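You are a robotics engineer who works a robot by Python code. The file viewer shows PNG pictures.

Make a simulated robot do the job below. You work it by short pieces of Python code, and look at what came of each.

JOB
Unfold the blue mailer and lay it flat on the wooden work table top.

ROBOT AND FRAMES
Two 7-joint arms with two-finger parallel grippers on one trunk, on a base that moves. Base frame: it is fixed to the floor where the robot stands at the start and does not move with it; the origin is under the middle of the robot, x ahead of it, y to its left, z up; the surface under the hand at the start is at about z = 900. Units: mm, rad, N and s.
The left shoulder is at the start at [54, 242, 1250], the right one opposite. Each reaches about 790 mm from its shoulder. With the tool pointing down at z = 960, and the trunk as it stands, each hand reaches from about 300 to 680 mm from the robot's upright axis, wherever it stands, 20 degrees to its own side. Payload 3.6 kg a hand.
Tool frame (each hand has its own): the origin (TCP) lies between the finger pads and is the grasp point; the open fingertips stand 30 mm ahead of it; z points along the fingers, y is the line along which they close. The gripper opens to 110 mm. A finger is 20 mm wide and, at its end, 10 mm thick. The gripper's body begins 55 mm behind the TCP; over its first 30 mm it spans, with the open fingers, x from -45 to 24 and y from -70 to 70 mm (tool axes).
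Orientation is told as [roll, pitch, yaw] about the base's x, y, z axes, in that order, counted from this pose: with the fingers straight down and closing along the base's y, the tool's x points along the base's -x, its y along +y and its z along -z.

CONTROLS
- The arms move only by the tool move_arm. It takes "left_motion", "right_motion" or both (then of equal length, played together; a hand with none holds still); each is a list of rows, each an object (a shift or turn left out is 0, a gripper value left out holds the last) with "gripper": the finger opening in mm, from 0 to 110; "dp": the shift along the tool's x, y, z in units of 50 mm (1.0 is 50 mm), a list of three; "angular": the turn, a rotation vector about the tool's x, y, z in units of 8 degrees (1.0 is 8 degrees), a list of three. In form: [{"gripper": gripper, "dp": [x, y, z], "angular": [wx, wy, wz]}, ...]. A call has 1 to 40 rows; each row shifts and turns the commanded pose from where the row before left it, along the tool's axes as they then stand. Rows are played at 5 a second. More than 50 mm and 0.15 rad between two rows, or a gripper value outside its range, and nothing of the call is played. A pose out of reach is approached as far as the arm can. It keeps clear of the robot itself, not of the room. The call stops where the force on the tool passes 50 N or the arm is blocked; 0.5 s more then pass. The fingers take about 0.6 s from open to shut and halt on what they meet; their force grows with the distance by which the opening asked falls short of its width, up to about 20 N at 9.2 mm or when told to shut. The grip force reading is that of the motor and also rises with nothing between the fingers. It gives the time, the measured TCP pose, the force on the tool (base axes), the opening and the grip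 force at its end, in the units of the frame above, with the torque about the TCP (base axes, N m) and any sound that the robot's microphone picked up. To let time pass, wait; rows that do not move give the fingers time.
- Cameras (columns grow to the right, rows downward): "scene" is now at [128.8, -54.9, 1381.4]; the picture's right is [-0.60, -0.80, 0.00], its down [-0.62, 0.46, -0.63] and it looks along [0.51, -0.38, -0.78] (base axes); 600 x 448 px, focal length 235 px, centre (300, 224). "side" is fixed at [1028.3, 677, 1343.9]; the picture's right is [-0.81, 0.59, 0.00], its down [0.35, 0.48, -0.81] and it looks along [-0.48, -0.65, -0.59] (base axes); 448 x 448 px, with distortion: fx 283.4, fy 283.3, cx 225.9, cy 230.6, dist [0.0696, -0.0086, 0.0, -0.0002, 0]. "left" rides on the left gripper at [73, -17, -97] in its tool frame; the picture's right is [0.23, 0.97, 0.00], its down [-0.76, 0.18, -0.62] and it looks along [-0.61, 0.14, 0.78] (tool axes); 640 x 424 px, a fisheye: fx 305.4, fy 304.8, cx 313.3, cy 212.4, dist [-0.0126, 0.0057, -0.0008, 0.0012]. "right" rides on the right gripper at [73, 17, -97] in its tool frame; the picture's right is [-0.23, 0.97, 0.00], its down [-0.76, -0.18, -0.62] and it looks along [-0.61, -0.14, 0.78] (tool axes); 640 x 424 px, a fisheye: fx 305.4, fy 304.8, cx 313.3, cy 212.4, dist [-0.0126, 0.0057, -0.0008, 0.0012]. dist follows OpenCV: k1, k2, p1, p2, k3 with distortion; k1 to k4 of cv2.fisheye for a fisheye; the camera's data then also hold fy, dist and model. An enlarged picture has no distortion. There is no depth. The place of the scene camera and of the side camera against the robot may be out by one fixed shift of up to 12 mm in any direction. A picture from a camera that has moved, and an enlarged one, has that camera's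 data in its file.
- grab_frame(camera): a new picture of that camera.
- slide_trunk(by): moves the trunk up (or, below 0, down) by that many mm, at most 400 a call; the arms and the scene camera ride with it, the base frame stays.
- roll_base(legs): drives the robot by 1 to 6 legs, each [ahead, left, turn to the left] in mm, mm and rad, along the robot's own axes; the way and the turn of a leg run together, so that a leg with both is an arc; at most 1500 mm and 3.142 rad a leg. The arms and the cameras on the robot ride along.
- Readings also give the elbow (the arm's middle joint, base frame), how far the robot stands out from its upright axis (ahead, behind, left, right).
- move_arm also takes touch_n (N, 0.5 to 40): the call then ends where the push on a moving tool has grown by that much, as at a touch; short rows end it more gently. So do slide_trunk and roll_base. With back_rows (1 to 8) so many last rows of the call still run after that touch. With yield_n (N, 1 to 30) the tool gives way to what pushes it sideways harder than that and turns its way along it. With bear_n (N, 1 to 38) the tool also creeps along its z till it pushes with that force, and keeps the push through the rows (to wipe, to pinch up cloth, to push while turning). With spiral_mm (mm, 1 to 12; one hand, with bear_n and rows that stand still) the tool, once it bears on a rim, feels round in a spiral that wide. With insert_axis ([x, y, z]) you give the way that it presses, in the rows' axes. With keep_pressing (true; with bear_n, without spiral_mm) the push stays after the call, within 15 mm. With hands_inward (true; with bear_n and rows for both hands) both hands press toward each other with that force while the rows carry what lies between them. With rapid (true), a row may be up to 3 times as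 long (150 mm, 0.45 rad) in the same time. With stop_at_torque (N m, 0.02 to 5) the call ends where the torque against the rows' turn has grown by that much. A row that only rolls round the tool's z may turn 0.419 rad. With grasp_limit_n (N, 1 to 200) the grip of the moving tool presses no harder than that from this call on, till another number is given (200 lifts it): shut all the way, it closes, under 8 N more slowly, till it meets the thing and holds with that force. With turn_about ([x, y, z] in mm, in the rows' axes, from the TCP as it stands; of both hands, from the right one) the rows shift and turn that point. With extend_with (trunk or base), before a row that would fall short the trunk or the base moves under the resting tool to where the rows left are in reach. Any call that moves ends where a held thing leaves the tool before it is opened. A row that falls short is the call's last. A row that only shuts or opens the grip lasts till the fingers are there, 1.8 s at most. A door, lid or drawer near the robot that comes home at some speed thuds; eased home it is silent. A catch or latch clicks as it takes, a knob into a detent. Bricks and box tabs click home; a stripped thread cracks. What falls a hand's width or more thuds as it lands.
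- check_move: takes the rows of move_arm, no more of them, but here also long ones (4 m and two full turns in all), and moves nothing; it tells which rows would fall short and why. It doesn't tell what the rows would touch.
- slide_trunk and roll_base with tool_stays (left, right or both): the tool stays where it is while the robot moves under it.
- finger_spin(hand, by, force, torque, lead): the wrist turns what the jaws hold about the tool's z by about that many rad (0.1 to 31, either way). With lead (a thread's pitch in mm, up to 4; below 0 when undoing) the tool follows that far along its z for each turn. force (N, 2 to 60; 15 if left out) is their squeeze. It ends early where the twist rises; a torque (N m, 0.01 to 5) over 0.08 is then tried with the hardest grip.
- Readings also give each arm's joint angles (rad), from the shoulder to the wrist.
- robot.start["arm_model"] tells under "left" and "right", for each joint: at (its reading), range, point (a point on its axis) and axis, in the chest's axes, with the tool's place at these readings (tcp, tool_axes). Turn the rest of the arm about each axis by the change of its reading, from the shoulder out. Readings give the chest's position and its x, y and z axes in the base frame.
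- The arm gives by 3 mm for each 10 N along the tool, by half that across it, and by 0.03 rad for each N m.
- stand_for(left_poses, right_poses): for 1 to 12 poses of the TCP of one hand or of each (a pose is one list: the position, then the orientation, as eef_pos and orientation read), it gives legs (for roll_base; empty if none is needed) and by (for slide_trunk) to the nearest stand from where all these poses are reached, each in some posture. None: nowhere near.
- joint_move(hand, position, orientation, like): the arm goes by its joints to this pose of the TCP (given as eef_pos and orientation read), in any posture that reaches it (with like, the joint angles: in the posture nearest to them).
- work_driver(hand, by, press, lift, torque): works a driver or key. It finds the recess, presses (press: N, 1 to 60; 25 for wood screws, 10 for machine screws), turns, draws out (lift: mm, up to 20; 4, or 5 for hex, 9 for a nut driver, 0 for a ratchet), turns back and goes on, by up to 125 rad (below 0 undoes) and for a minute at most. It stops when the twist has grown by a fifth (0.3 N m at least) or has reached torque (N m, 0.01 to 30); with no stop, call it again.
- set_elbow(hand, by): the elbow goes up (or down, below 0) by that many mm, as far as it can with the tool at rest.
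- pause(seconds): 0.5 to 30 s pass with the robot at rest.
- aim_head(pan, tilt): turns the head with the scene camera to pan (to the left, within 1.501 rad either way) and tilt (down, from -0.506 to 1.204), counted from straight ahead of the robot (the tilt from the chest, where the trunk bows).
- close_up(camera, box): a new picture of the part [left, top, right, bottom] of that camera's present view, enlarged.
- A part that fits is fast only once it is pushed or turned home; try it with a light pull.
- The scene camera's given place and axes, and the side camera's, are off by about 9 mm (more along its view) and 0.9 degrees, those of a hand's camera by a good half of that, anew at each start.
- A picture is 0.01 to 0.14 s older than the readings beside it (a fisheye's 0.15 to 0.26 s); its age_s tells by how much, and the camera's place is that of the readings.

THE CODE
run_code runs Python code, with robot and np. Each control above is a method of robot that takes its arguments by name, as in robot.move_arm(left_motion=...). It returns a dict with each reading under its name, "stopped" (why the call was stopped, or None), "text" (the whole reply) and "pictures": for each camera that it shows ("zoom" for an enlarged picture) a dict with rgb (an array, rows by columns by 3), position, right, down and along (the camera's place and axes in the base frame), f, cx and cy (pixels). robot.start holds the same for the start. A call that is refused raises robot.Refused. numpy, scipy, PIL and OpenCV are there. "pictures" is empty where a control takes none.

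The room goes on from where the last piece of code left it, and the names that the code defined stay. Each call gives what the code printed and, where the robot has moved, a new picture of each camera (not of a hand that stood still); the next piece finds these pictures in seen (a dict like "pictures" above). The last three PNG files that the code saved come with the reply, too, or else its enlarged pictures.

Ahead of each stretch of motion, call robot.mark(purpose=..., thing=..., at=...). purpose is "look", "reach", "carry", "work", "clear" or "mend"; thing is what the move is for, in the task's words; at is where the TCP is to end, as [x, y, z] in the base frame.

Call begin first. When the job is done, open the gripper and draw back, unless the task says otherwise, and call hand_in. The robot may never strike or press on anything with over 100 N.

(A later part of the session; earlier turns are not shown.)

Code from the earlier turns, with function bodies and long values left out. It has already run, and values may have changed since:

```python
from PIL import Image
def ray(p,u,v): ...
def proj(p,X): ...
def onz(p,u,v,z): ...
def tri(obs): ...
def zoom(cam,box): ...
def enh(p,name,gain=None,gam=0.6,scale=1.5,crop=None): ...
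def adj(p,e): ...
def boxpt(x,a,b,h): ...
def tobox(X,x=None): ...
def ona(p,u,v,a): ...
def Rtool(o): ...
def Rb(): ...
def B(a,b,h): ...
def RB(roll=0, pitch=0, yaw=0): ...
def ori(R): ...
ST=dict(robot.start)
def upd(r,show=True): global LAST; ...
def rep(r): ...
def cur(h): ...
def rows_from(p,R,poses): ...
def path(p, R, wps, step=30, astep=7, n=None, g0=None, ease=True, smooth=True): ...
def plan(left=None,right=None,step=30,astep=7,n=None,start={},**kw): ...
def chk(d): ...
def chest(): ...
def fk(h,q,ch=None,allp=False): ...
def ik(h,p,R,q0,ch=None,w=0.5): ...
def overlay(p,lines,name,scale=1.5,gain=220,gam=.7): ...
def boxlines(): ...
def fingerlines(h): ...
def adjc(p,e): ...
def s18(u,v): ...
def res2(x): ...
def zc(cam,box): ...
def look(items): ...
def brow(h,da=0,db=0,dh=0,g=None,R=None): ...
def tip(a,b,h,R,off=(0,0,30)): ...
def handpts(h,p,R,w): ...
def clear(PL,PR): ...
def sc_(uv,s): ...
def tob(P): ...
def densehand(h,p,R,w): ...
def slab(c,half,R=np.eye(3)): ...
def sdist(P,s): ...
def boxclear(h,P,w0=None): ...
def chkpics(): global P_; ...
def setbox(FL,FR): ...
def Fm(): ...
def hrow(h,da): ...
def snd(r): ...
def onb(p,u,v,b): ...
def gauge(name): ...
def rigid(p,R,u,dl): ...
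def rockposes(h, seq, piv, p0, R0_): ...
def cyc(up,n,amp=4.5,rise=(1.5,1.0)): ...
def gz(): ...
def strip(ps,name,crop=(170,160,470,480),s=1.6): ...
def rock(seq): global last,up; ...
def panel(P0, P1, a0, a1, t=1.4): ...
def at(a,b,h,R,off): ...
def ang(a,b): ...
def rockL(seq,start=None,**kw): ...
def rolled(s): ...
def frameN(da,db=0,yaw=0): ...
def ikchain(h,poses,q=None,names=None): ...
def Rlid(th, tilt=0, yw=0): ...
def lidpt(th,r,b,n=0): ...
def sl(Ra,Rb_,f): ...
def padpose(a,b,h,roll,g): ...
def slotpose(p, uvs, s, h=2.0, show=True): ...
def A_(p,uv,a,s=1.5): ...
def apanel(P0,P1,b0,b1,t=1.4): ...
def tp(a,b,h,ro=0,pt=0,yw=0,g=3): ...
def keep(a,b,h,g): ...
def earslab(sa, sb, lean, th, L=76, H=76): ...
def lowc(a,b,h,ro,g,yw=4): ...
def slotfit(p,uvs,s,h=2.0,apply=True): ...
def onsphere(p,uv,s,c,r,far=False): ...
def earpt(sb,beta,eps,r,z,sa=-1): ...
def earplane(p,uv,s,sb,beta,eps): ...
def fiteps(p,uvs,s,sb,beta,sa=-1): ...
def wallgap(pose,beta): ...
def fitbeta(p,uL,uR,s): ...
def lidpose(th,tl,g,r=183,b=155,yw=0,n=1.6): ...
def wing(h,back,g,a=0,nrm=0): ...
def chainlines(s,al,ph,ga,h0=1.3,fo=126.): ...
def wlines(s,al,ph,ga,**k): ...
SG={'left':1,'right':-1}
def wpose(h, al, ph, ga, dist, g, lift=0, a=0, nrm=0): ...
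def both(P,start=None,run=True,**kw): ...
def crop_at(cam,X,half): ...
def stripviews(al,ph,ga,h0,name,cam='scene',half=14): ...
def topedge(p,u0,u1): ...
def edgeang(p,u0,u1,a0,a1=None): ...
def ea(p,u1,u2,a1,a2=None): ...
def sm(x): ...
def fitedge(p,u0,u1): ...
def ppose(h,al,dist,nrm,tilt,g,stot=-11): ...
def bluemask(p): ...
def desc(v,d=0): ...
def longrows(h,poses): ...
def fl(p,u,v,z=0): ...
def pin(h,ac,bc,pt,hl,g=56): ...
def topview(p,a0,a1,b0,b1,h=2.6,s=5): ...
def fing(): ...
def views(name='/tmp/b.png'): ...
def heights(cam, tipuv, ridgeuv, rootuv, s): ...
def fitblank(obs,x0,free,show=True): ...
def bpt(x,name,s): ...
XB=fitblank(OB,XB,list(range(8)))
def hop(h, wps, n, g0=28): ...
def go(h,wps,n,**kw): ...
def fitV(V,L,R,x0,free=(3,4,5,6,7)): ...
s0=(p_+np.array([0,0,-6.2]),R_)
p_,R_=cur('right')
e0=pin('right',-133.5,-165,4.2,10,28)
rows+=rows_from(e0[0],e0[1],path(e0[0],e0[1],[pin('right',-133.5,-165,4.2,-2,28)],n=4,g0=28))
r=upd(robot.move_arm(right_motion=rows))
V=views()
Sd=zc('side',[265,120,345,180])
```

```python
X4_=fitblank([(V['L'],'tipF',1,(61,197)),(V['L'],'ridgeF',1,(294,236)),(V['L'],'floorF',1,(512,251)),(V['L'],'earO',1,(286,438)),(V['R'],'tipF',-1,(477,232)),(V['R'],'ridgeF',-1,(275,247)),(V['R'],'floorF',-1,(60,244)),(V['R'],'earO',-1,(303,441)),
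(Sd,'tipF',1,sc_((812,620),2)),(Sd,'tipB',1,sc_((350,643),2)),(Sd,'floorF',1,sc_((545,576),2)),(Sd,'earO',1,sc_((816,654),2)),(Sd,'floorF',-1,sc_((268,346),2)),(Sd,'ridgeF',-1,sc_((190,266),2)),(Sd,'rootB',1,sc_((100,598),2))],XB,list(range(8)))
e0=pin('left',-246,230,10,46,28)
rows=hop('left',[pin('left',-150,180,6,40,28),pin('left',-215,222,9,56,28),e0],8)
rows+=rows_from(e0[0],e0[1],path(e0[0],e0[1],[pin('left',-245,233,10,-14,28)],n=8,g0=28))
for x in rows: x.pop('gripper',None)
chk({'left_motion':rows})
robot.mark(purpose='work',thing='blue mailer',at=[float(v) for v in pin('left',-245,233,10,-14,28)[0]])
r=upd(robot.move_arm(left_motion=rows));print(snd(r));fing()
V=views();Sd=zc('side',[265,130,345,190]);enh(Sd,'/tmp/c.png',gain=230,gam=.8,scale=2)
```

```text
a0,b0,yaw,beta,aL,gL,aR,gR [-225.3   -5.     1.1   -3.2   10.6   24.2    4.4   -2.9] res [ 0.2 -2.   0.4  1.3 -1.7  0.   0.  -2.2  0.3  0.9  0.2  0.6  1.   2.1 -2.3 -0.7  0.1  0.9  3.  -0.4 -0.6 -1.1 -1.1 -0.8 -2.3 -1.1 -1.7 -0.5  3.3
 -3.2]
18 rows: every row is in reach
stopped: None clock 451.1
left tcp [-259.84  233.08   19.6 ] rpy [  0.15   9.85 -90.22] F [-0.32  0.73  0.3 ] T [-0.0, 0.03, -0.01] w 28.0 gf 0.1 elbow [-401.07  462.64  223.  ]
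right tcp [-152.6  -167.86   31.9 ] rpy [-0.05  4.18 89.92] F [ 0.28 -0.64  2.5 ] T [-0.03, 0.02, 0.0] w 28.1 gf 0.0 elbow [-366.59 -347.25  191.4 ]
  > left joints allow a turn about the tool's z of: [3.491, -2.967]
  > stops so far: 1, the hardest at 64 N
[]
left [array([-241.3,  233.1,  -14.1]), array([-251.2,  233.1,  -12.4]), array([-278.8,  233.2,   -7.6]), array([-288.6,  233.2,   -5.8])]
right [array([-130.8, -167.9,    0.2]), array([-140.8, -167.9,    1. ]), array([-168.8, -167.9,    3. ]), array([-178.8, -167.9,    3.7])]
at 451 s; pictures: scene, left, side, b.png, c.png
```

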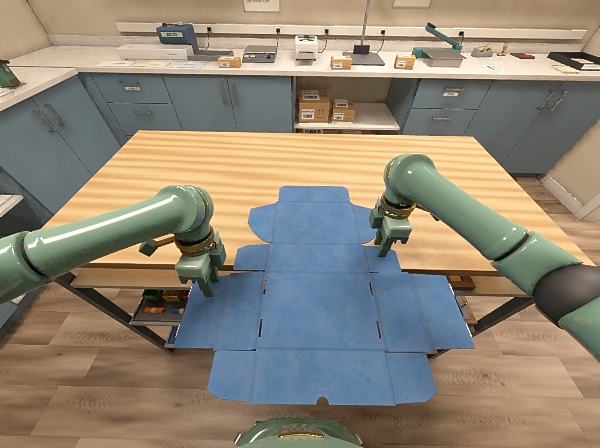

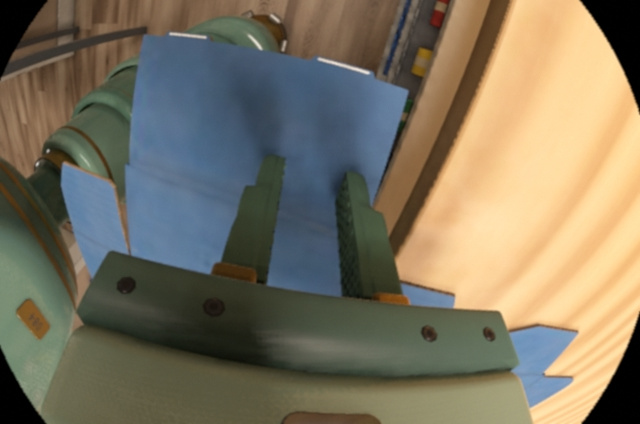

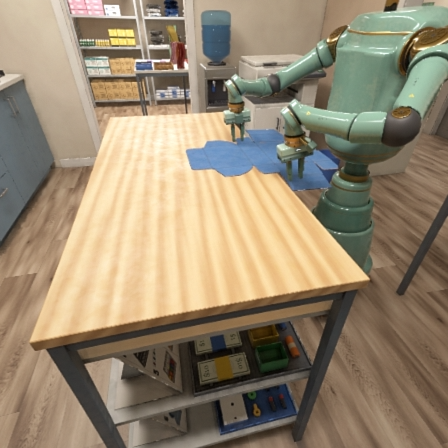

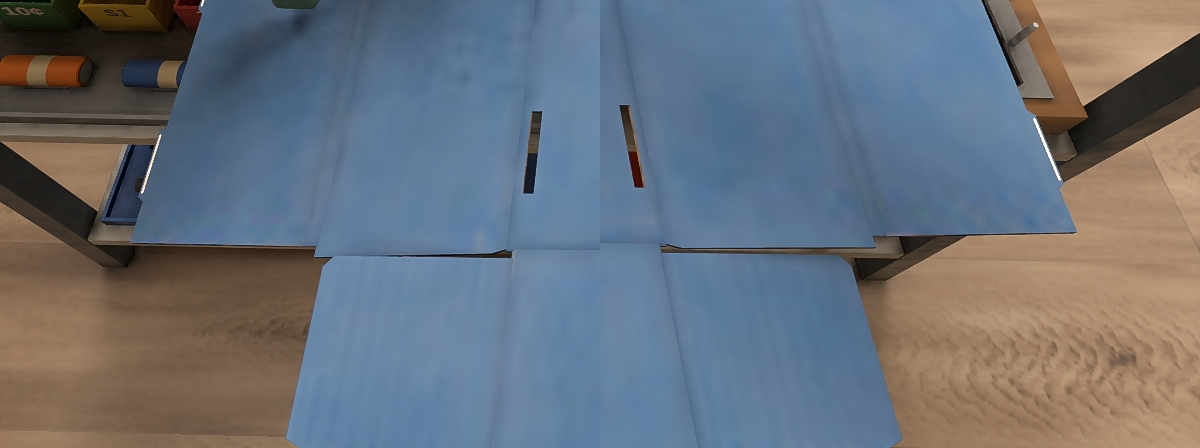

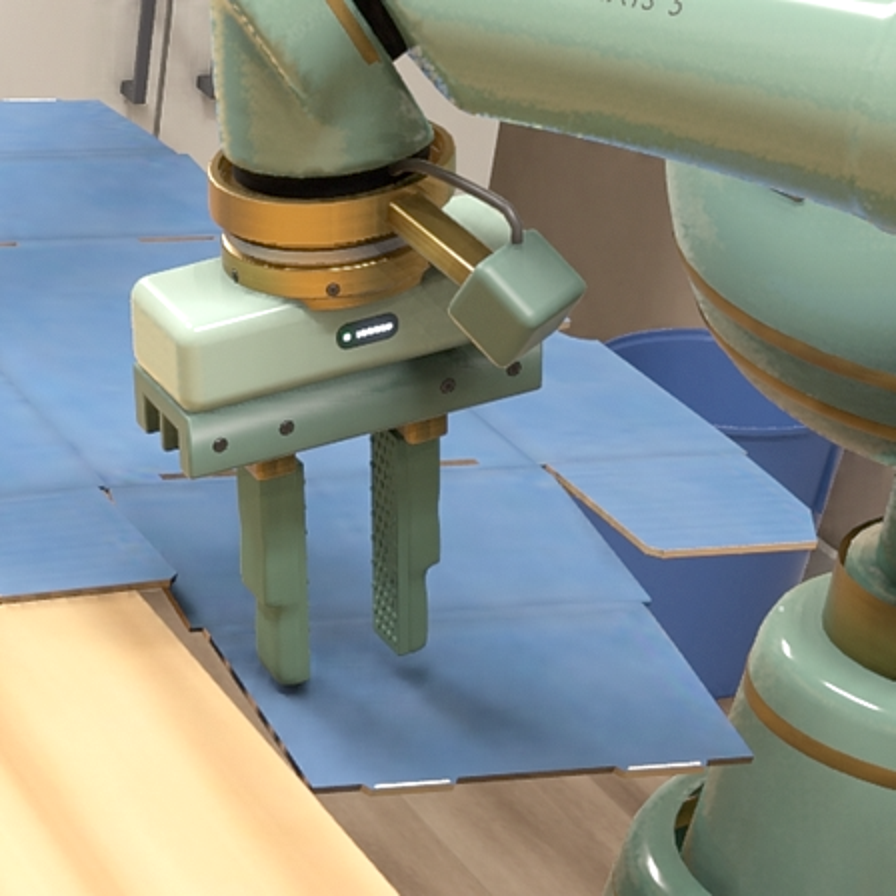

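```python
OB5=[(V['L'],'tipF',1,(132,243)),(V['L'],'ridgeF',1,(315,256)),(V['L'],'floorF',1,(512,251)),(V['L'],'earO',1,(286,438)),(V['R'],'tipF',-1,(477,232)),(V['R'],'ridgeF',-1,(275,247)),(V['R'],'floorF',-1,(60,244)),(V['R'],'earO',-1,(303,441)),
(Sd,'tipF',1,sc_((752,757),2)),(Sd,'tipB',1,sc_((311,787),2)),(Sd,'floorF',1,sc_((545,465),2)),(Sd,'earO',1,sc_((816,543),2)),(Sd,'ridgeF',1,sc_((651,601),2)),(Sd,'ridgeB',1,sc_((190,627),2)),(Sd,'ridgeF',-1,sc_((190,154),2)),(Sd,'tipF',-1,sc_((102,100),2)),(Sd,'rootB',1,sc_((100,487),2))]
X5_=fitblank(OB5,XB,list(range(8)))
for k,(pa_,ua,ub) in {'Ltip F':(V['L'],(132,243),(752,757)),'L ridge':(V['L'],(315,256),(651,601)),'floor FL':(V['L'],(512,251),(545,465)),'L ear out':(V['L'],(286,438),(816,543)),'L ear back out':(V['L'],(323,265),(664,551)),'R ridge':(V['R'],(275,247),(190,154)),'R tip':(V['R'],(477,232),(102,100))}.items():
    X,e=tri([(pa_,*ua),(Sd,*sc_(ub,2))]);print(k,np.round(tobox(X),1),np.round(e,1))
```

```text
a0,b0,yaw,beta,aL,gL,aR,gR [-225.7   -4.7    1.1   -3.1  -11.5   -9.2    4.6   -2.4] res [ 0.5 -1.9  0.9 -0.3 -1.9  0.4 -0.3 -1.7  0.8  0.8 -0.   0.8  0.7  2.3 -2.6 -0.4 -0.2  0.7  1.5 -0.1 -0.3 -1.5 -0.6 -1.3 -0.8  0.4  2.  -0.7 -1.5
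 -0.8 -2.8 -0.   3.6 -3.2]
Ltip F [-389.   285.2  -36.3] [0.5 0.5]
L ridge [-395.   199.5  -22. ] [0. 0.]
floor FL [-394.2  114.8   -8. ] [0.9 0.9]
L ear out [-459.2  189.6  -11.2] [0. 0.]
L ear back out [-401.3  190.8   -8.3] [0. 0.]
R ridge [-388.3 -215.5    0.2] [1.1 1.1]
R tip [-379.5 -301.4   -1.3] [1.2 1.2]
at 451 s; pictures: none, as the robot has not moved
```

```python
p_,R_=cur('left')
rows=[brow('left',0,0,x) for x in (3,7,11)]
s0=(p_+np.array([0,0,21.]),R_)
e0=pin('left',-136,157,4.2,10,28)
rows+=rows_from(*s0,path(*s0,[pin('left',-225,215,9,22,28),pin('left',-155,168,5,22,28),e0],n=7,g0=28))
rows+=rows_from(e0[0],e0[1],path(e0[0],e0[1],[pin('left',-136,157,4.2,-.5,28)],n=4,g0=28))
for x in rows: x.pop('gripper',None)
chk({'left_motion':rows})
robot.mark(purpose='reach',thing='blue mailer',at=[float(v) for v in pin('left',-136,157,4.2,0,28)[0]])
r=upd(robot.move_arm(left_motion=rows));print(snd(r));fing()
V=views();Sd=zc('side',[265,130,345,190]);enh(Sd,'/tmp/c.png',gain=230,gam=.8,scale=2)
```

```text
14 rows: every row is in reach
stopped: None clock 454.2
left tcp [-151.75  158.32   32.4 ] rpy [  0.04   4.35 -89.76] F [-0.56 -0.46 -1.1 ] T [-0.01, 0.01, 0.0] w 28.3 gf 0.0 elbow [-338.83  365.16  223.1 ]
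right tcp [-152.69 -167.9    31.9 ] rpy [-0.04  4.18 89.8 ] F [-0.24 -1.2   3.4 ] T [-0.0, 0.01, -0.04] w 28.1 gf 0.0 elbow [-366.59 -347.25  191.4 ]
  > left joints allow a turn about the tool's z of: [3.142, -3.142]
  > stops so far: 1, the hardest at 64 N
[]
left [array([-130. ,  158.4,    0.7]), array([-139.9,  158.4,    1.4]), array([-168.1,  158.3,    3.6]), array([-178.1,  158.2,    4.3])]
right [array([-130.9, -168. ,    0.2]), array([-140.9, -168. ,    1. ]), array([-168.9, -167.9,    3. ]), array([-178.9, -167.8,    3.7])]
at 454 s; pictures: scene, left, side, b.png, c.png
```

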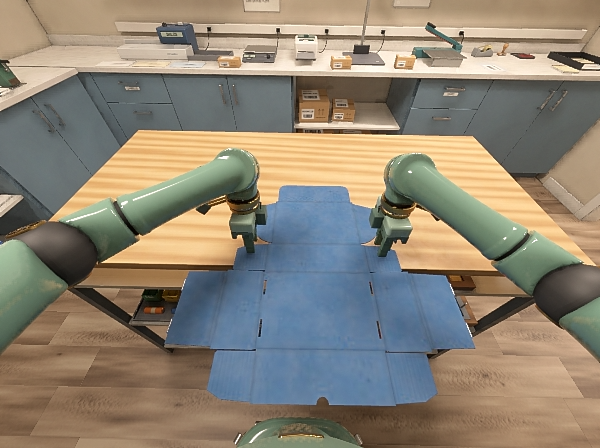

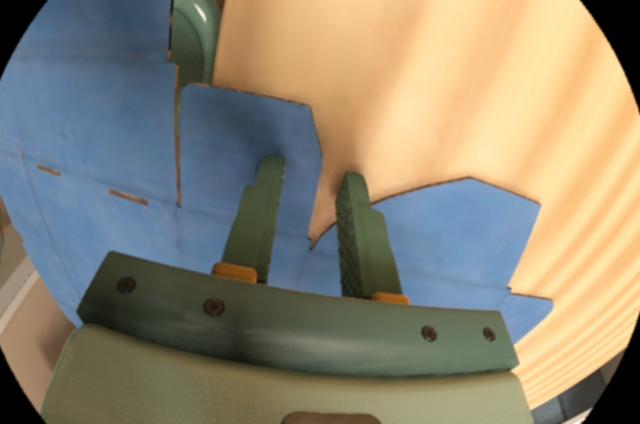

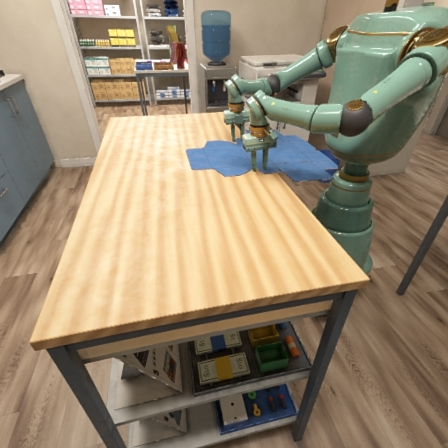

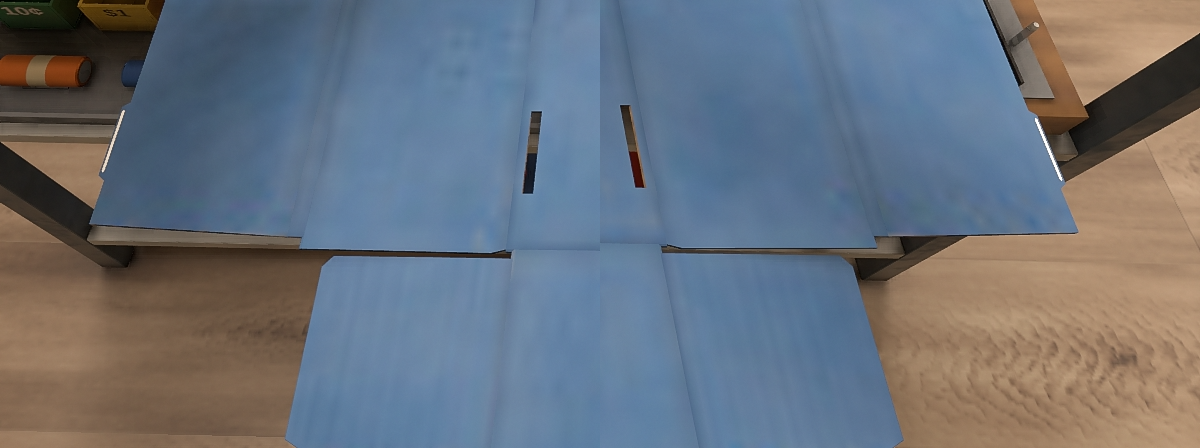

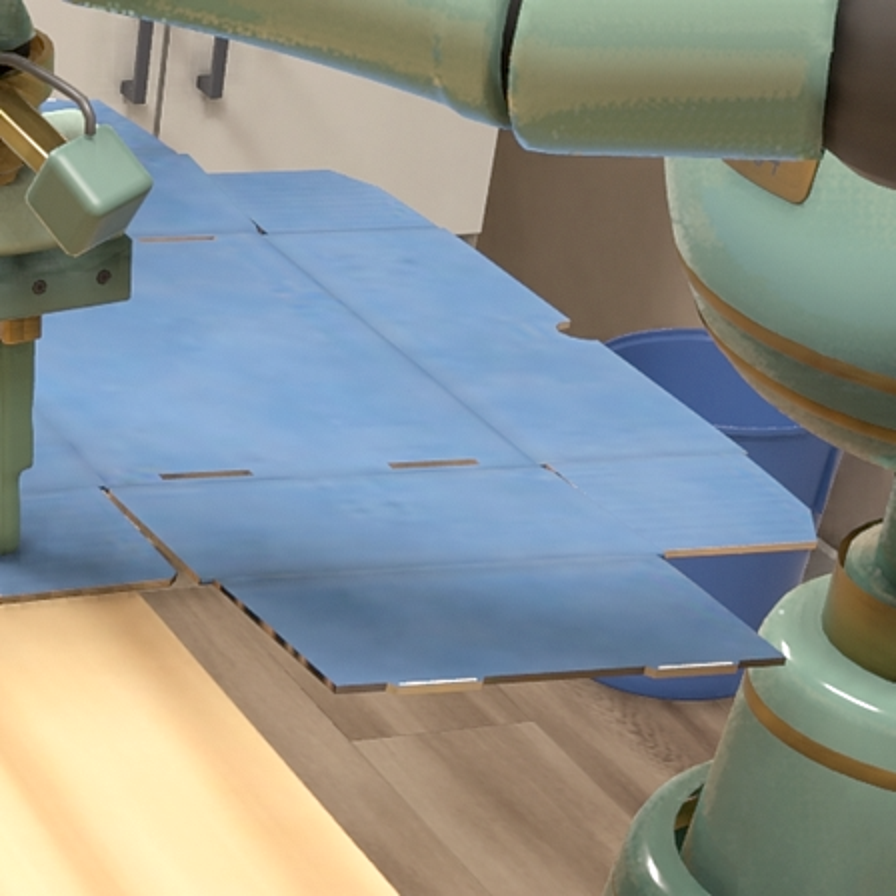

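```python
for k,(pa_,ua,ub) in {'Ltip F':(V['L'],(90,224),(785,658)),'floor FL':(V['L'],(512,251),(545,465))}.items():
    X,e=tri([(pa_,*ua),(Sd,*sc_(ub,2))]);print(k,np.round(tobox(X),1),np.round(e,1))
X6_=fitblank([(V['L'],'tipF',1,(90,224)),(V['L'],'ridgeF',1,(300,248)),(Sd,'tipF',1,sc_((785,658),2)),(Sd,'tipB',1,sc_((334,686),2)),(Sd,'ridgeB',1,sc_((200,581),2))],X5_,[4,5])
w=np.array([0,0,.15,.3,.4,.4,.6,1,1,1,1,.7,.3,0]);w=w/w.sum()
d=dict(left_motion=[brow('left',86.5*x) for x in w],right_motion=[brow('right',91.5*x) for x in w]);chk(d)
assert X6_[4]>0.7
robot.mark(purpose='carry',thing='blue mailer',at=[float(v) for v in B(-65,158,32)])
r=upd(robot.move_arm(**d,bear_n=4,keep_pressing=True));print(snd(r));fing()
```

```text
Ltip F [-390.6  287.3   -0.9] [0.6 0.6]
floor FL [-394.2  114.7   -8. ] [1. 1.]
a0,b0,yaw,beta,aL,gL,aR,gR [-225.7   -4.7    1.1   -3.1   -0.3    3.5    4.6   -2.4] res [ 0.1 -1.5  0.6 -0.1  0.6  1.   2.5 -0.   2.1  0.3]
14 rows: every row is in reach
Traceback (most recent call last):
  File "code187", line 6, in <module>
    assert X6_[4]>0.7
           ^^^^^^^^^^
AssertionError
at 454 s; pictures: scene, side
```

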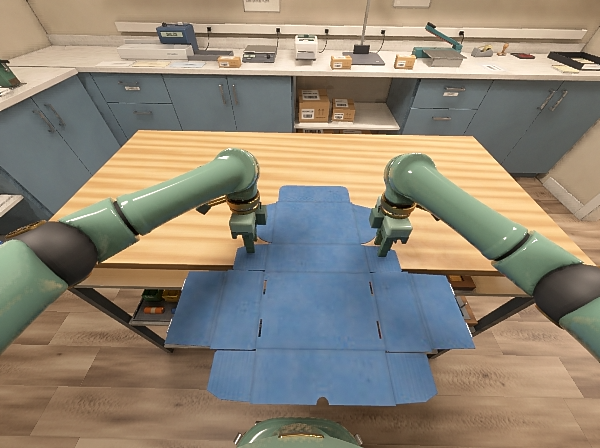

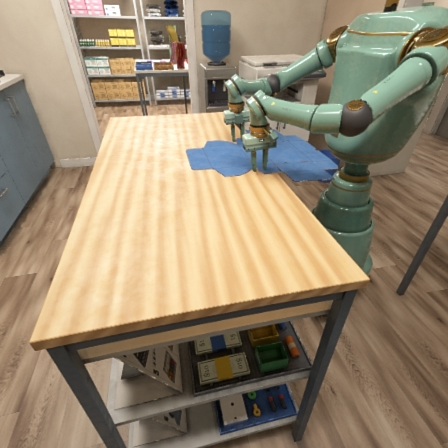

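```python
S7=crop_at('side',B(-226,175,2),9);enh(S7,'/tmp/c.png',gain=230,gam=.8,scale=2)
zl=zc('left',[110,20,260,220]);enh(zl,'/tmp/b.png',gain=230,gam=.8,scale=1.4)
print(S7['f'],zl['f'],zl['rgb'].shape)
```

```text
4572.6 681.5 (640, 640, 3)
at 454 s; pictures: c.png, b.png
```

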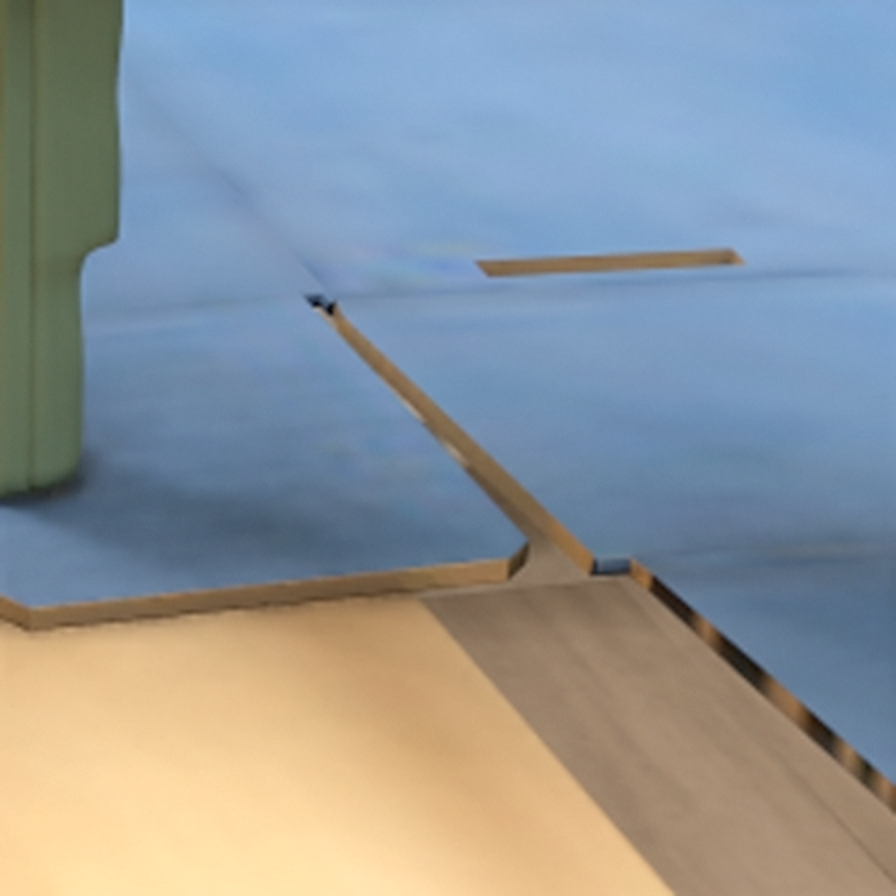

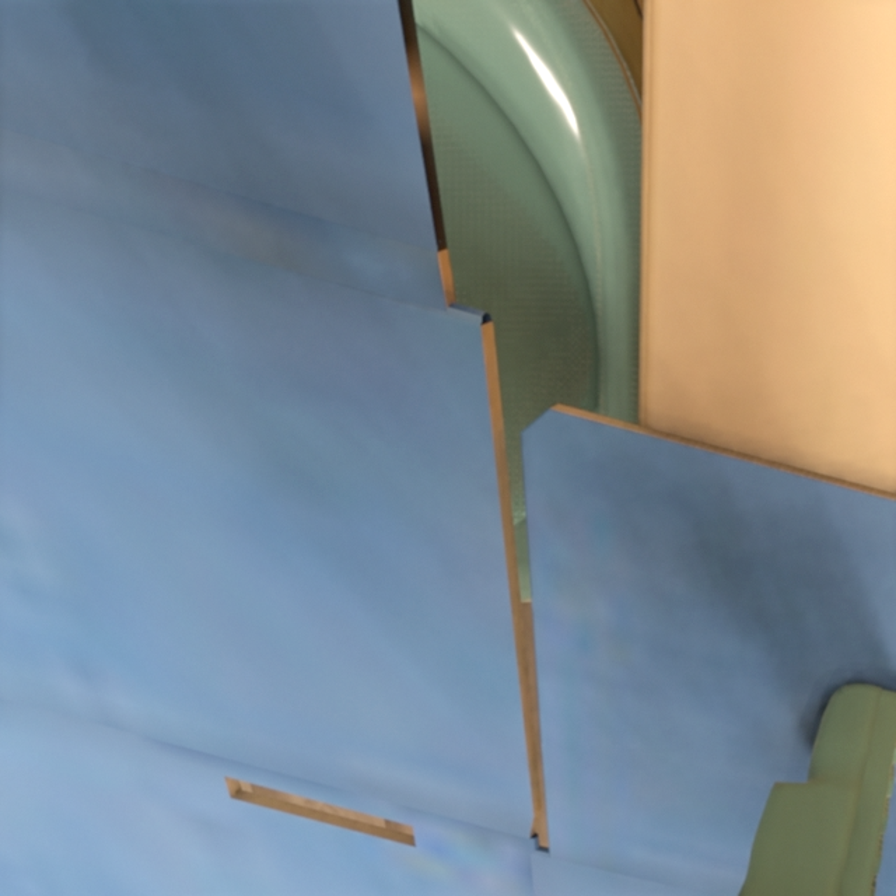

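```python
robot.mark(purpose='carry',thing='blue mailer',at=[float(v) for v in B(-65,158,32)])
r=upd(robot.move_arm(**d,bear_n=4,keep_pressing=True));print(snd(r));fing()
```

```text
stopped: None clock 457.3
left tcp [-65.82 157.23  33.3 ] rpy [  0.15   4.41 -89.76] F [-3.68  1.45  5.1 ] T [0.0, 0.1, -0.06] w 27.1 gf 0.1 elbow [-312.08  278.87  252.2 ]
right tcp [ -64.25 -168.01   31.4 ] rpy [-0.06  4.41 90.03] F [-4.36 -2.    5.1 ] T [-0.03, 0.06, 0.01] w 27.5 gf 0.0 elbow [-316.82 -267.23  223.5 ]
  > left joints allow a turn about the tool's z of: [2.443, -3.491]
  > right joints allow a turn about the tool's z of: [3.316, -2.443]
  > stops so far: 1, the hardest at 64 N
[]
left [array([-44.6, 157.4,   1.6]), array([-54.6, 157.4,   2.3]), array([-81.6, 157.3,   4.4]), array([-91.6, 157.2,   5.2])]
right [array([ -42.9, -168. ,   -0.3]), array([ -52.8, -168. ,    0.4]), array([ -80.3, -168. ,    2.5]), array([ -90.2, -168. ,    3.3])]
at 457 s; pictures: scene, right, left, side
```

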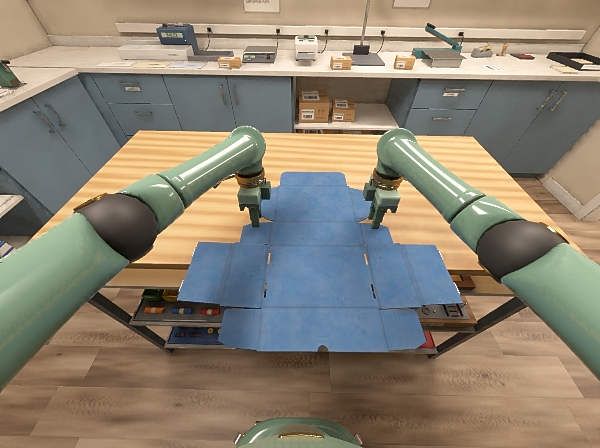

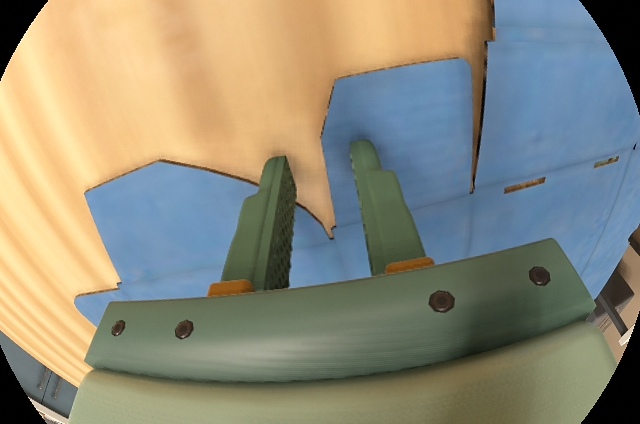

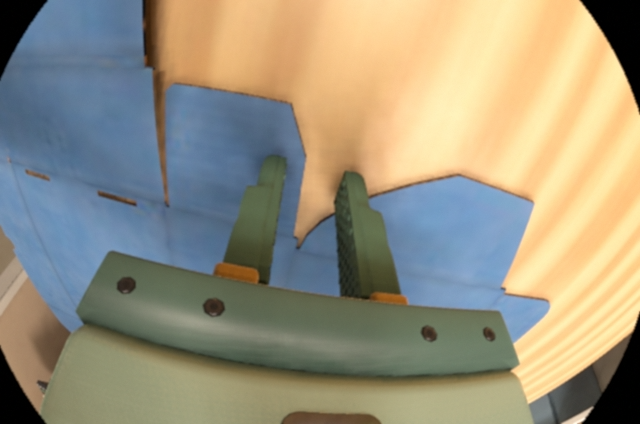

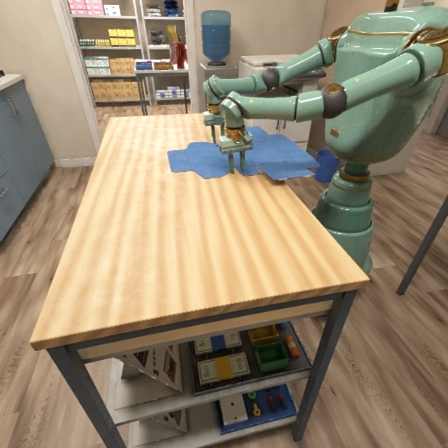

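```python
V={'L':zc('scene',[165,262,285,352]),'R':zc('scene',[360,265,480,355])}
Image.fromarray(np.hstack([V['L']['rgb'],V['R']['rgb']])).save('/tmp/b.png')
Sd=zc('side',[243,125,323,185]);enh(Sd,'/tmp/c.png',gain=230,gam=.8,scale=2)
```

```text
at 457 s; pictures: b.png, c.png
```

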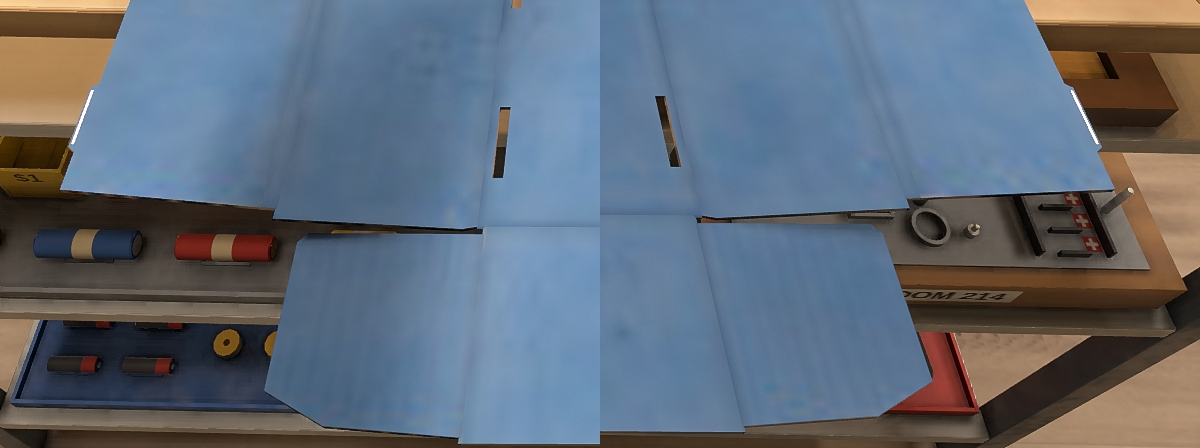

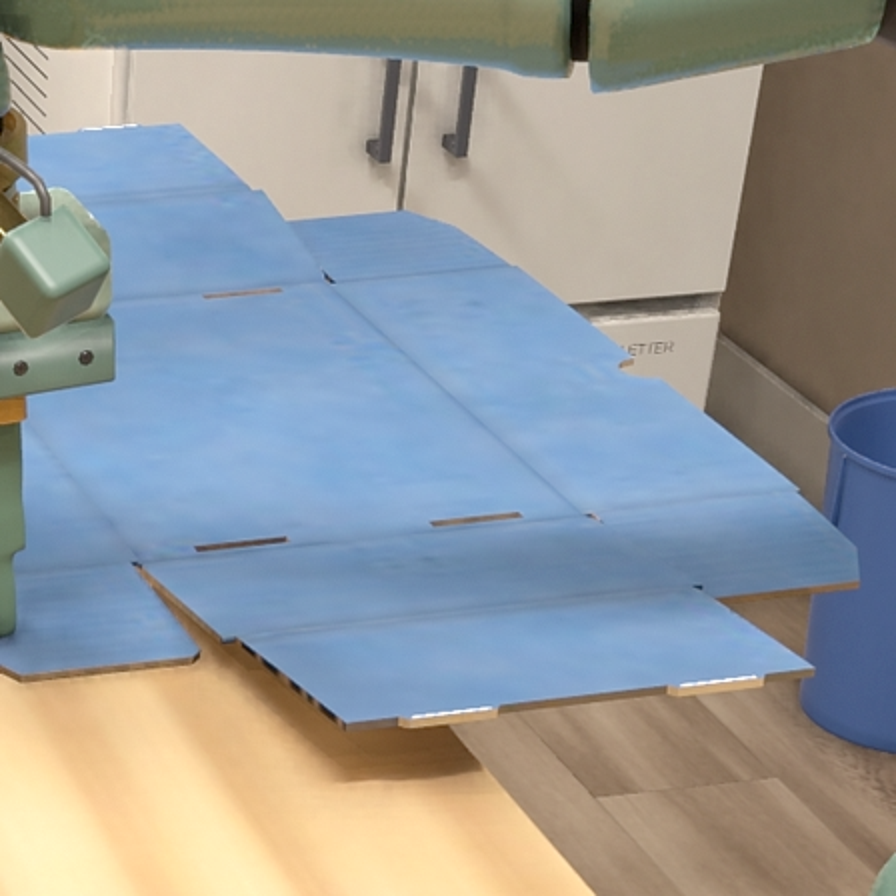

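```python
for k,(pa_,ua,ub) in {'Ltip F':(V['L'],(61,189),(815,668)),'L ridge':(V['L'],(273,217),(702,586)),'floor FL':(V['L'],(483,228),(589,515)),'L ear out':(V['L'],(265,389),(859,581)),'L wall':(V['L'],(458,443),(799,489)),'floor FR':(V['R'],(97,217),(333,282)),'R ridge':(V['R'],(309,207),(261,191)),'R tip':(V['R'],(515,188),(180,124))}.items():
    X,e=tri([(pa_,*ua),(Sd,*sc_(ub,2))]);print(k,np.round(tobox(X),1),np.round(e,1))
```

```text
Ltip F [-315.2  284.5   20.8] [0.7 0.7]
L ridge [-319.7  198.6   10.1] [0.3 0.3]
floor FL [-317.8  113.     0.4] [0.4 0.4]
L ear out [-383.4  187.2    1.4] [0.1 0.1]
L wall [-399.5  110.3    2. ] [0.1 0.1]
floor FR [-311.4 -132.5    2.2] [0.6 0.6]
R ridge [-308.5 -217.4   13.5] [0.4 0.4]
R tip [-299.2 -303.3   17.9] [0.5 0.5]
at 457 s; pictures: none, as the robot has not moved
```

```python
robot.mark(purpose='carry',thing='blue mailer',at=[float(v) for v in B(-66+220,160,32)])
r=upd(robot.roll_base(legs=[[220,0,0]],touch_n=7));print(snd(r));print(ST['robot x, y, heading']);fing()
```

```text
stopped: stopped in leg 1: the force on the tool changed by as much as was asked; the commanded pose now lies on the row's line, as far along as the tool got clock 459.3
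left tcp [-62.74 157.16  32.4 ] rpy [  0.15   4.36 -89.76] F [-1.68 -0.4   2.1 ] T [0.04, 0.05, 0.0] w 28.1 gf 0.0 elbow [-308.07  279.19  248.7 ]
right tcp [ -58.09 -166.86   31.8 ] rpy [ 0.06  4.24 90.03] F [-1.52 -0.77  1.1 ] T [-0.02, 0.04, -0.02] w 28.6 gf 0.0 elbow [-319.13 -266.93  222.9 ]
  > stops so far: 1, the hardest at 64 N
  > stopped in leg 1: the force on the tool changed by as much as was asked; the commanded pose now lies on the row's line, as far along as the tool got
[]
[-168.4, 29.1, -0.395]
left [array([-41. , 157.3,   0.7]), array([-51. , 157.3,   1.4]), array([-79. , 157.2,   3.6]), array([-89. , 157.1,   4.3])]
right [array([ -36.1, -166.8,    0.1]), array([ -46. , -166.8,    0.8]), array([ -74.6, -166.8,    2.9]), array([ -84.5, -166.9,    3.7])]
at 459 s; pictures: scene, right, left, side
```

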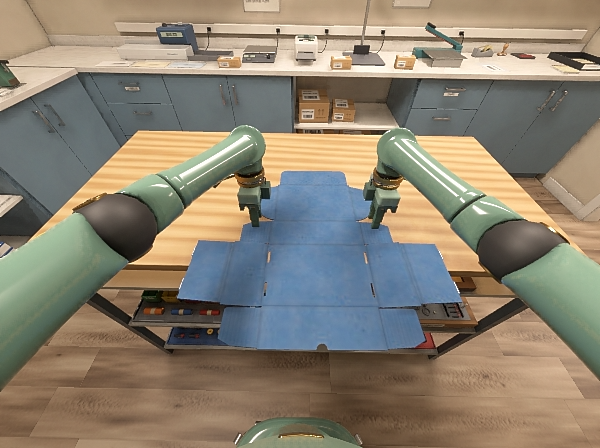

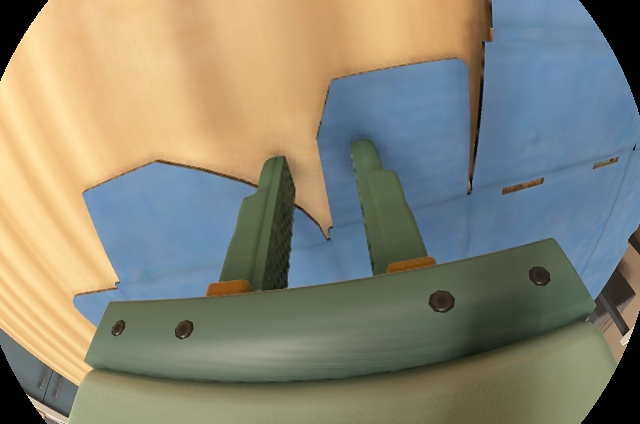

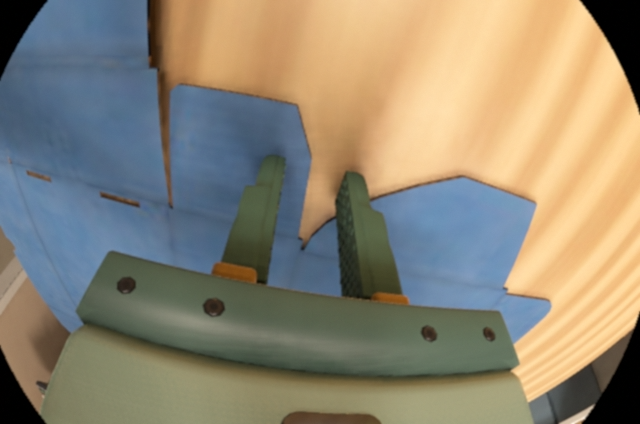

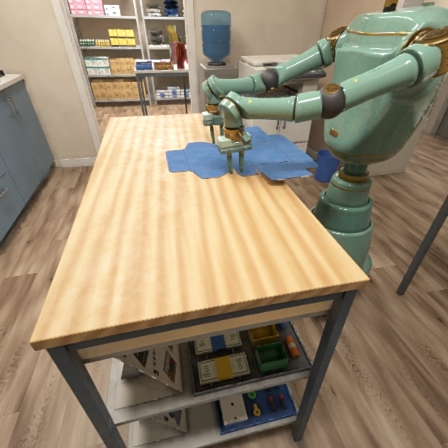

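```python
robot.mark(purpose='carry',thing='blue mailer',at=[float(v) for v in B(-62+216,160,32)])
r=upd(robot.roll_base(legs=[[216,0,0]],touch_n=15));print(snd(r));print(ST['robot x, y, heading']);fing()
```

```text
stopped: stopped in leg 1: the robot was blocked (the scanner: something stands in the base's way); the commanded pose is now the measured one clock 467.5
left tcp [137.1  160.36  32.3 ] rpy [  0.16   4.35 -89.82] F [-0.03  1.08  2.2 ] T [0.04, 0.01, 0.01] w 28.1 gf 0.1 elbow [-109.5   282.28  250.  ]
right tcp [ 141.12 -165.24   32.5 ] rpy [-0.05  4.24 89.92] F [ 0.7  -1.11  2.4 ] T [-0.01, -0.01, 0.01] w 28.5 gf 0.1 elbow [-116.01 -264.26  224.7 ]
  > stops so far: 2, the hardest at 64 N
  > stopped in leg 1: the robot was blocked (the scanner: something stands in the base's way); the commanded pose is now the measured one
[]
[13.9, -45.3, -0.395]
left [array([158.8, 160.5,   0.6]), array([148.8, 160.5,   1.3]), array([120.8, 160.4,   3.5]), array([110.8, 160.4,   4.2])]
right [array([ 163.1, -165.3,    0.8]), array([ 153.1, -165.3,    1.5]), array([ 124.7, -165.2,    3.6]), array([ 114.7, -165.2,    4.4])]
at 468 s; pictures: scene, right, left, side
```

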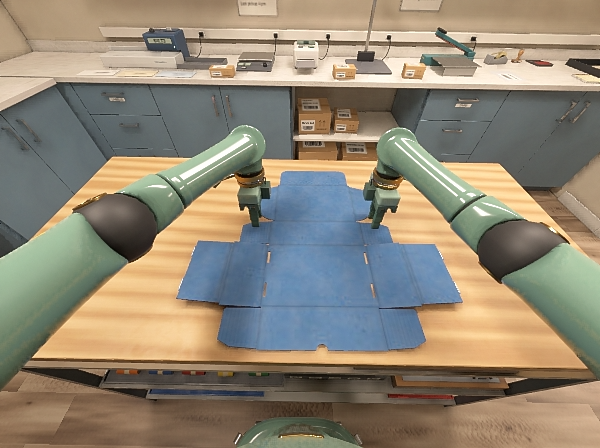

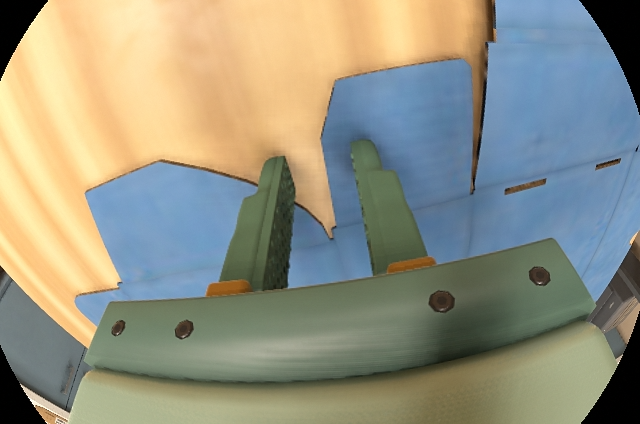

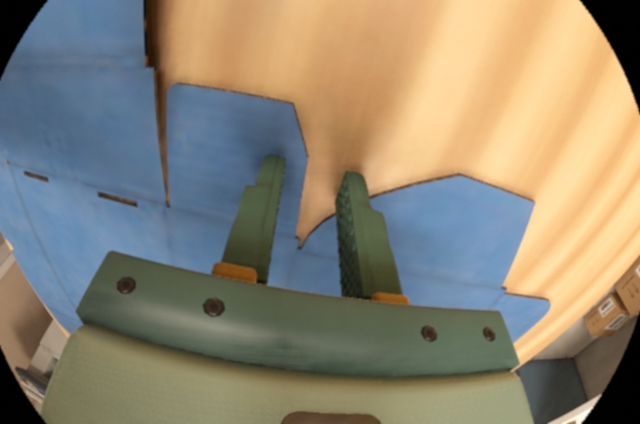

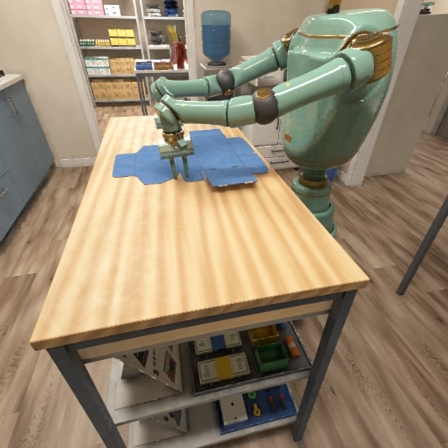

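```python
V={'L':zc('scene',[165,262,285,352]),'R':zc('scene',[360,265,480,355])}
Image.fromarray(np.hstack([V['L']['rgb'],V['R']['rgb']])).save('/tmp/b.png')
Sd=zc('side',[195,122,275,192]);enh(Sd,'/tmp/c.png',gain=230,gam=.8,scale=2)
print(r['text'][-400:])
```

```text
ading: [13.9, -45.3, -0.395]
stands out: [670.0, 327.0, 324.0, 375.0]
chest position: [47.2, -60.6, 1249.4]
chest axes: [[0.9191, -0.3819, -0.0972], [0.3837, 0.9234, 0.0], [0.0898, -0.0373, 0.9953]]
head pan, tilt: [0.002, 0.852]
stops so far: 2, the hardest at 64 N
stopped in leg 1: the robot was blocked (the scanner: something stands in the base's way); the commanded pose is now the measured one
at 468 s; pictures: b.png, c.png
```

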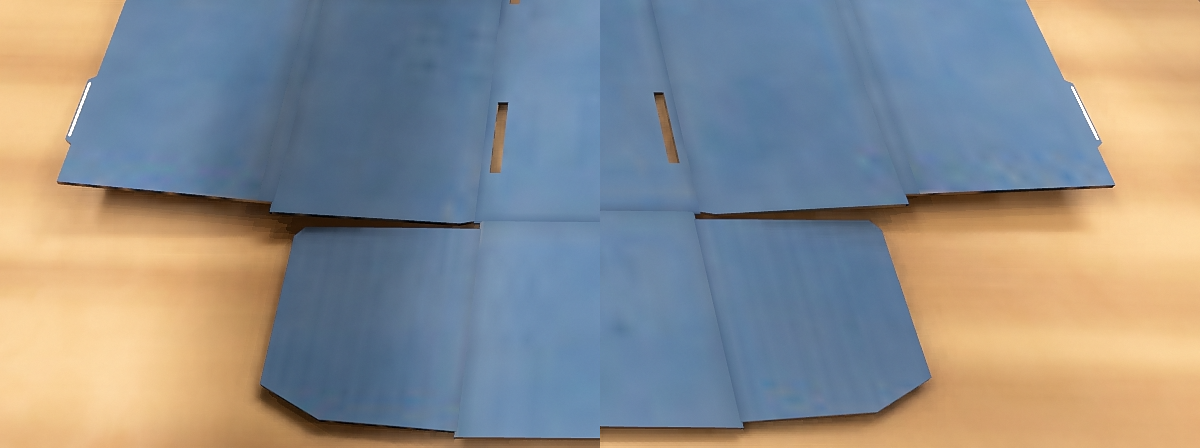

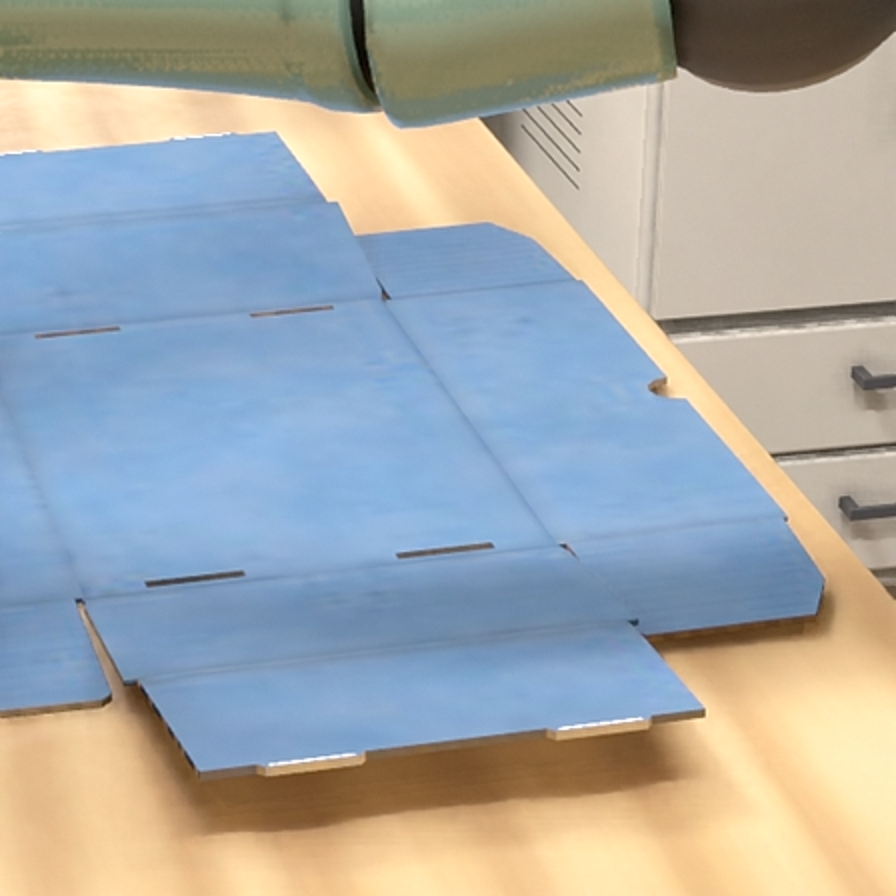

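```python
for k,(pa_,ua,ub) in {'Ltip F':(V['L'],(57,181),(706,709)),'L ridge':(V['L'],(270,211),(638,620)),'floor FL':(V['L'],(481,222),(563,545)),'L ear out':(V['L'],(260,383),(819,611)),'L wall':(V['L'],(454,436),(788,516)),'floor FR':(V['R'],(94,212),(389,297)),'R ridge':(V['R'],(308,204),(338,202)),'R tip':(V['R'],(515,185),(275,132)),'R wall':(V['R'],(143,426),(582,280))}.items():
    X,e=tri([(pa_,*ua),(Sd,*sc_(ub,2))]);X=tobox(X);print(k,np.round(X,1),np.round(e,1),'margin',round(X[0]+211.6+.015*X[1],1))
for da in (15,20):
    print(da,robot.check_move(left_motion=[brow('left',da)],right_motion=[brow('right',da)])['text'])
```

```text
Ltip F [-107.8  289.4   22.1] [1. 1.] margin 108.1
L ridge [-113.1  202.8   11. ] [0.6 0.6] margin 101.6
floor FL [-111.5  117.     0.6] [0.5 0.5] margin 101.9
L ear out [-177.7  191.9    3.4] [0. 0.] margin 36.7
L wall [-193.4  115.     3. ] [0.1 0.1] margin 19.9
floor FR [-106.6 -128.1    3.3] [0.9 0.9] margin 103.1
R ridge [-104.4 -213.6   14.6] [0.6 0.6] margin 104.0
R tip [ -94.9 -300.1   18.8] [0.4 0.4] margin 112.2
R wall [-187.8 -130.8    3.6] [0.9 0.9] margin 21.8
15 every row is in reach
20 every row is in reach
at 468 s; pictures: scene, side
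```

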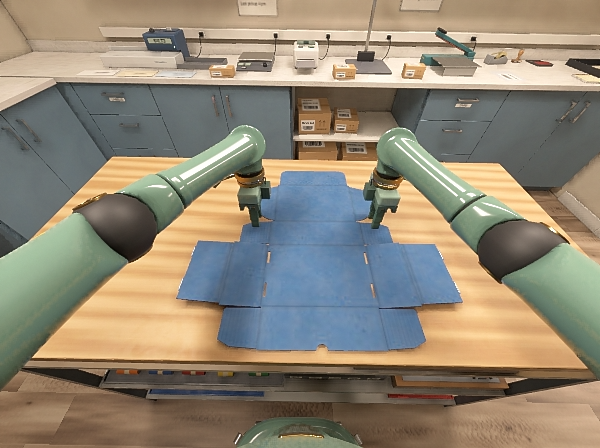

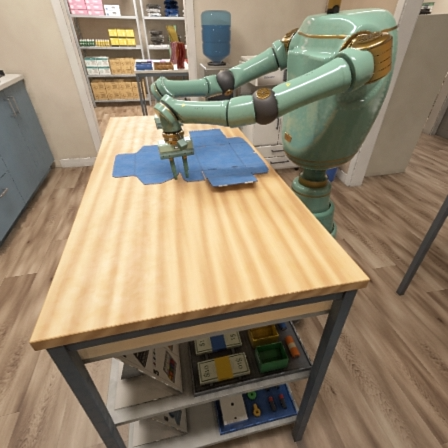

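```python
d={};TP={'left':(-14,265),'right':(-4,-276)}
for h in SG:
    s=SG[h];p_,R_=cur(h);s0=(p_+Rb()@np.array([-2,s*1.,9.-.6]),R_);a_,b_=TP[h]
    e0=pin(h,a_,b_,4,28,28)
    rows=[brow(h,-1,s*.5,3),brow(h,-1,s*.5,6)]+rows_from(*s0,path(*s0,[pin(h,125,s*180-5,4,34,28),pin(h,a_+22,b_-s*12,4,42,28),e0],n=9,g0=28))
    rows+=rows_from(e0[0],e0[1],path(e0[0],e0[1],[pin(h,a_,b_,4,3.5,28)],n=5,g0=28))
    for x in rows: x.pop('gripper',None)
    d[h+'_motion']=rows
chk(d)
robot.mark(purpose='work',thing='blue mailer',at=[float(v) for v in pin('left',-14,265,4,3.5,28)[0]])
r=upd(robot.move_arm(**d));print(snd(r));fing()
```

```text
16 rows: every row is in reach
stopped: None clock 471.0
left tcp [-29.74 264.78  35.5 ] rpy [  0.1    3.9  -89.82] F [0.21 0.53 0.4 ] T [-0.01, 0.03, 0.02] w 27.8 gf 0.1 elbow [-205.38  482.68  222.8 ]
right tcp [ -19.68 -275.01   36.4 ] rpy [ 0.02  4.01 89.74] F [1.13 0.92 0.2 ] T [0.05, -0.04, -0.01] w 28.6 gf 0.2 elbow [-242.5  -442.31  200.1 ]
  > left joints allow a turn about the tool's z of: [3.316, -2.967]
  > right joints allow a turn about the tool's z of: [3.142, -3.142]
  > stops so far: 2, the hardest at 64 N
[]
left [array([ -7.9, 264.9,   3.9]), array([-17.9, 264.9,   4.6]), array([-45.6, 264.8,   6.5]), array([-55.6, 264.8,   7.2])]
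right [array([   2.5, -275.1,    4.8]), array([  -7.5, -275.1,    5.5]), array([ -36. , -274.9,    7.5]), array([ -46. , -274.9,    8.2])]
at 471 s; pictures: scene, right, left, side
```

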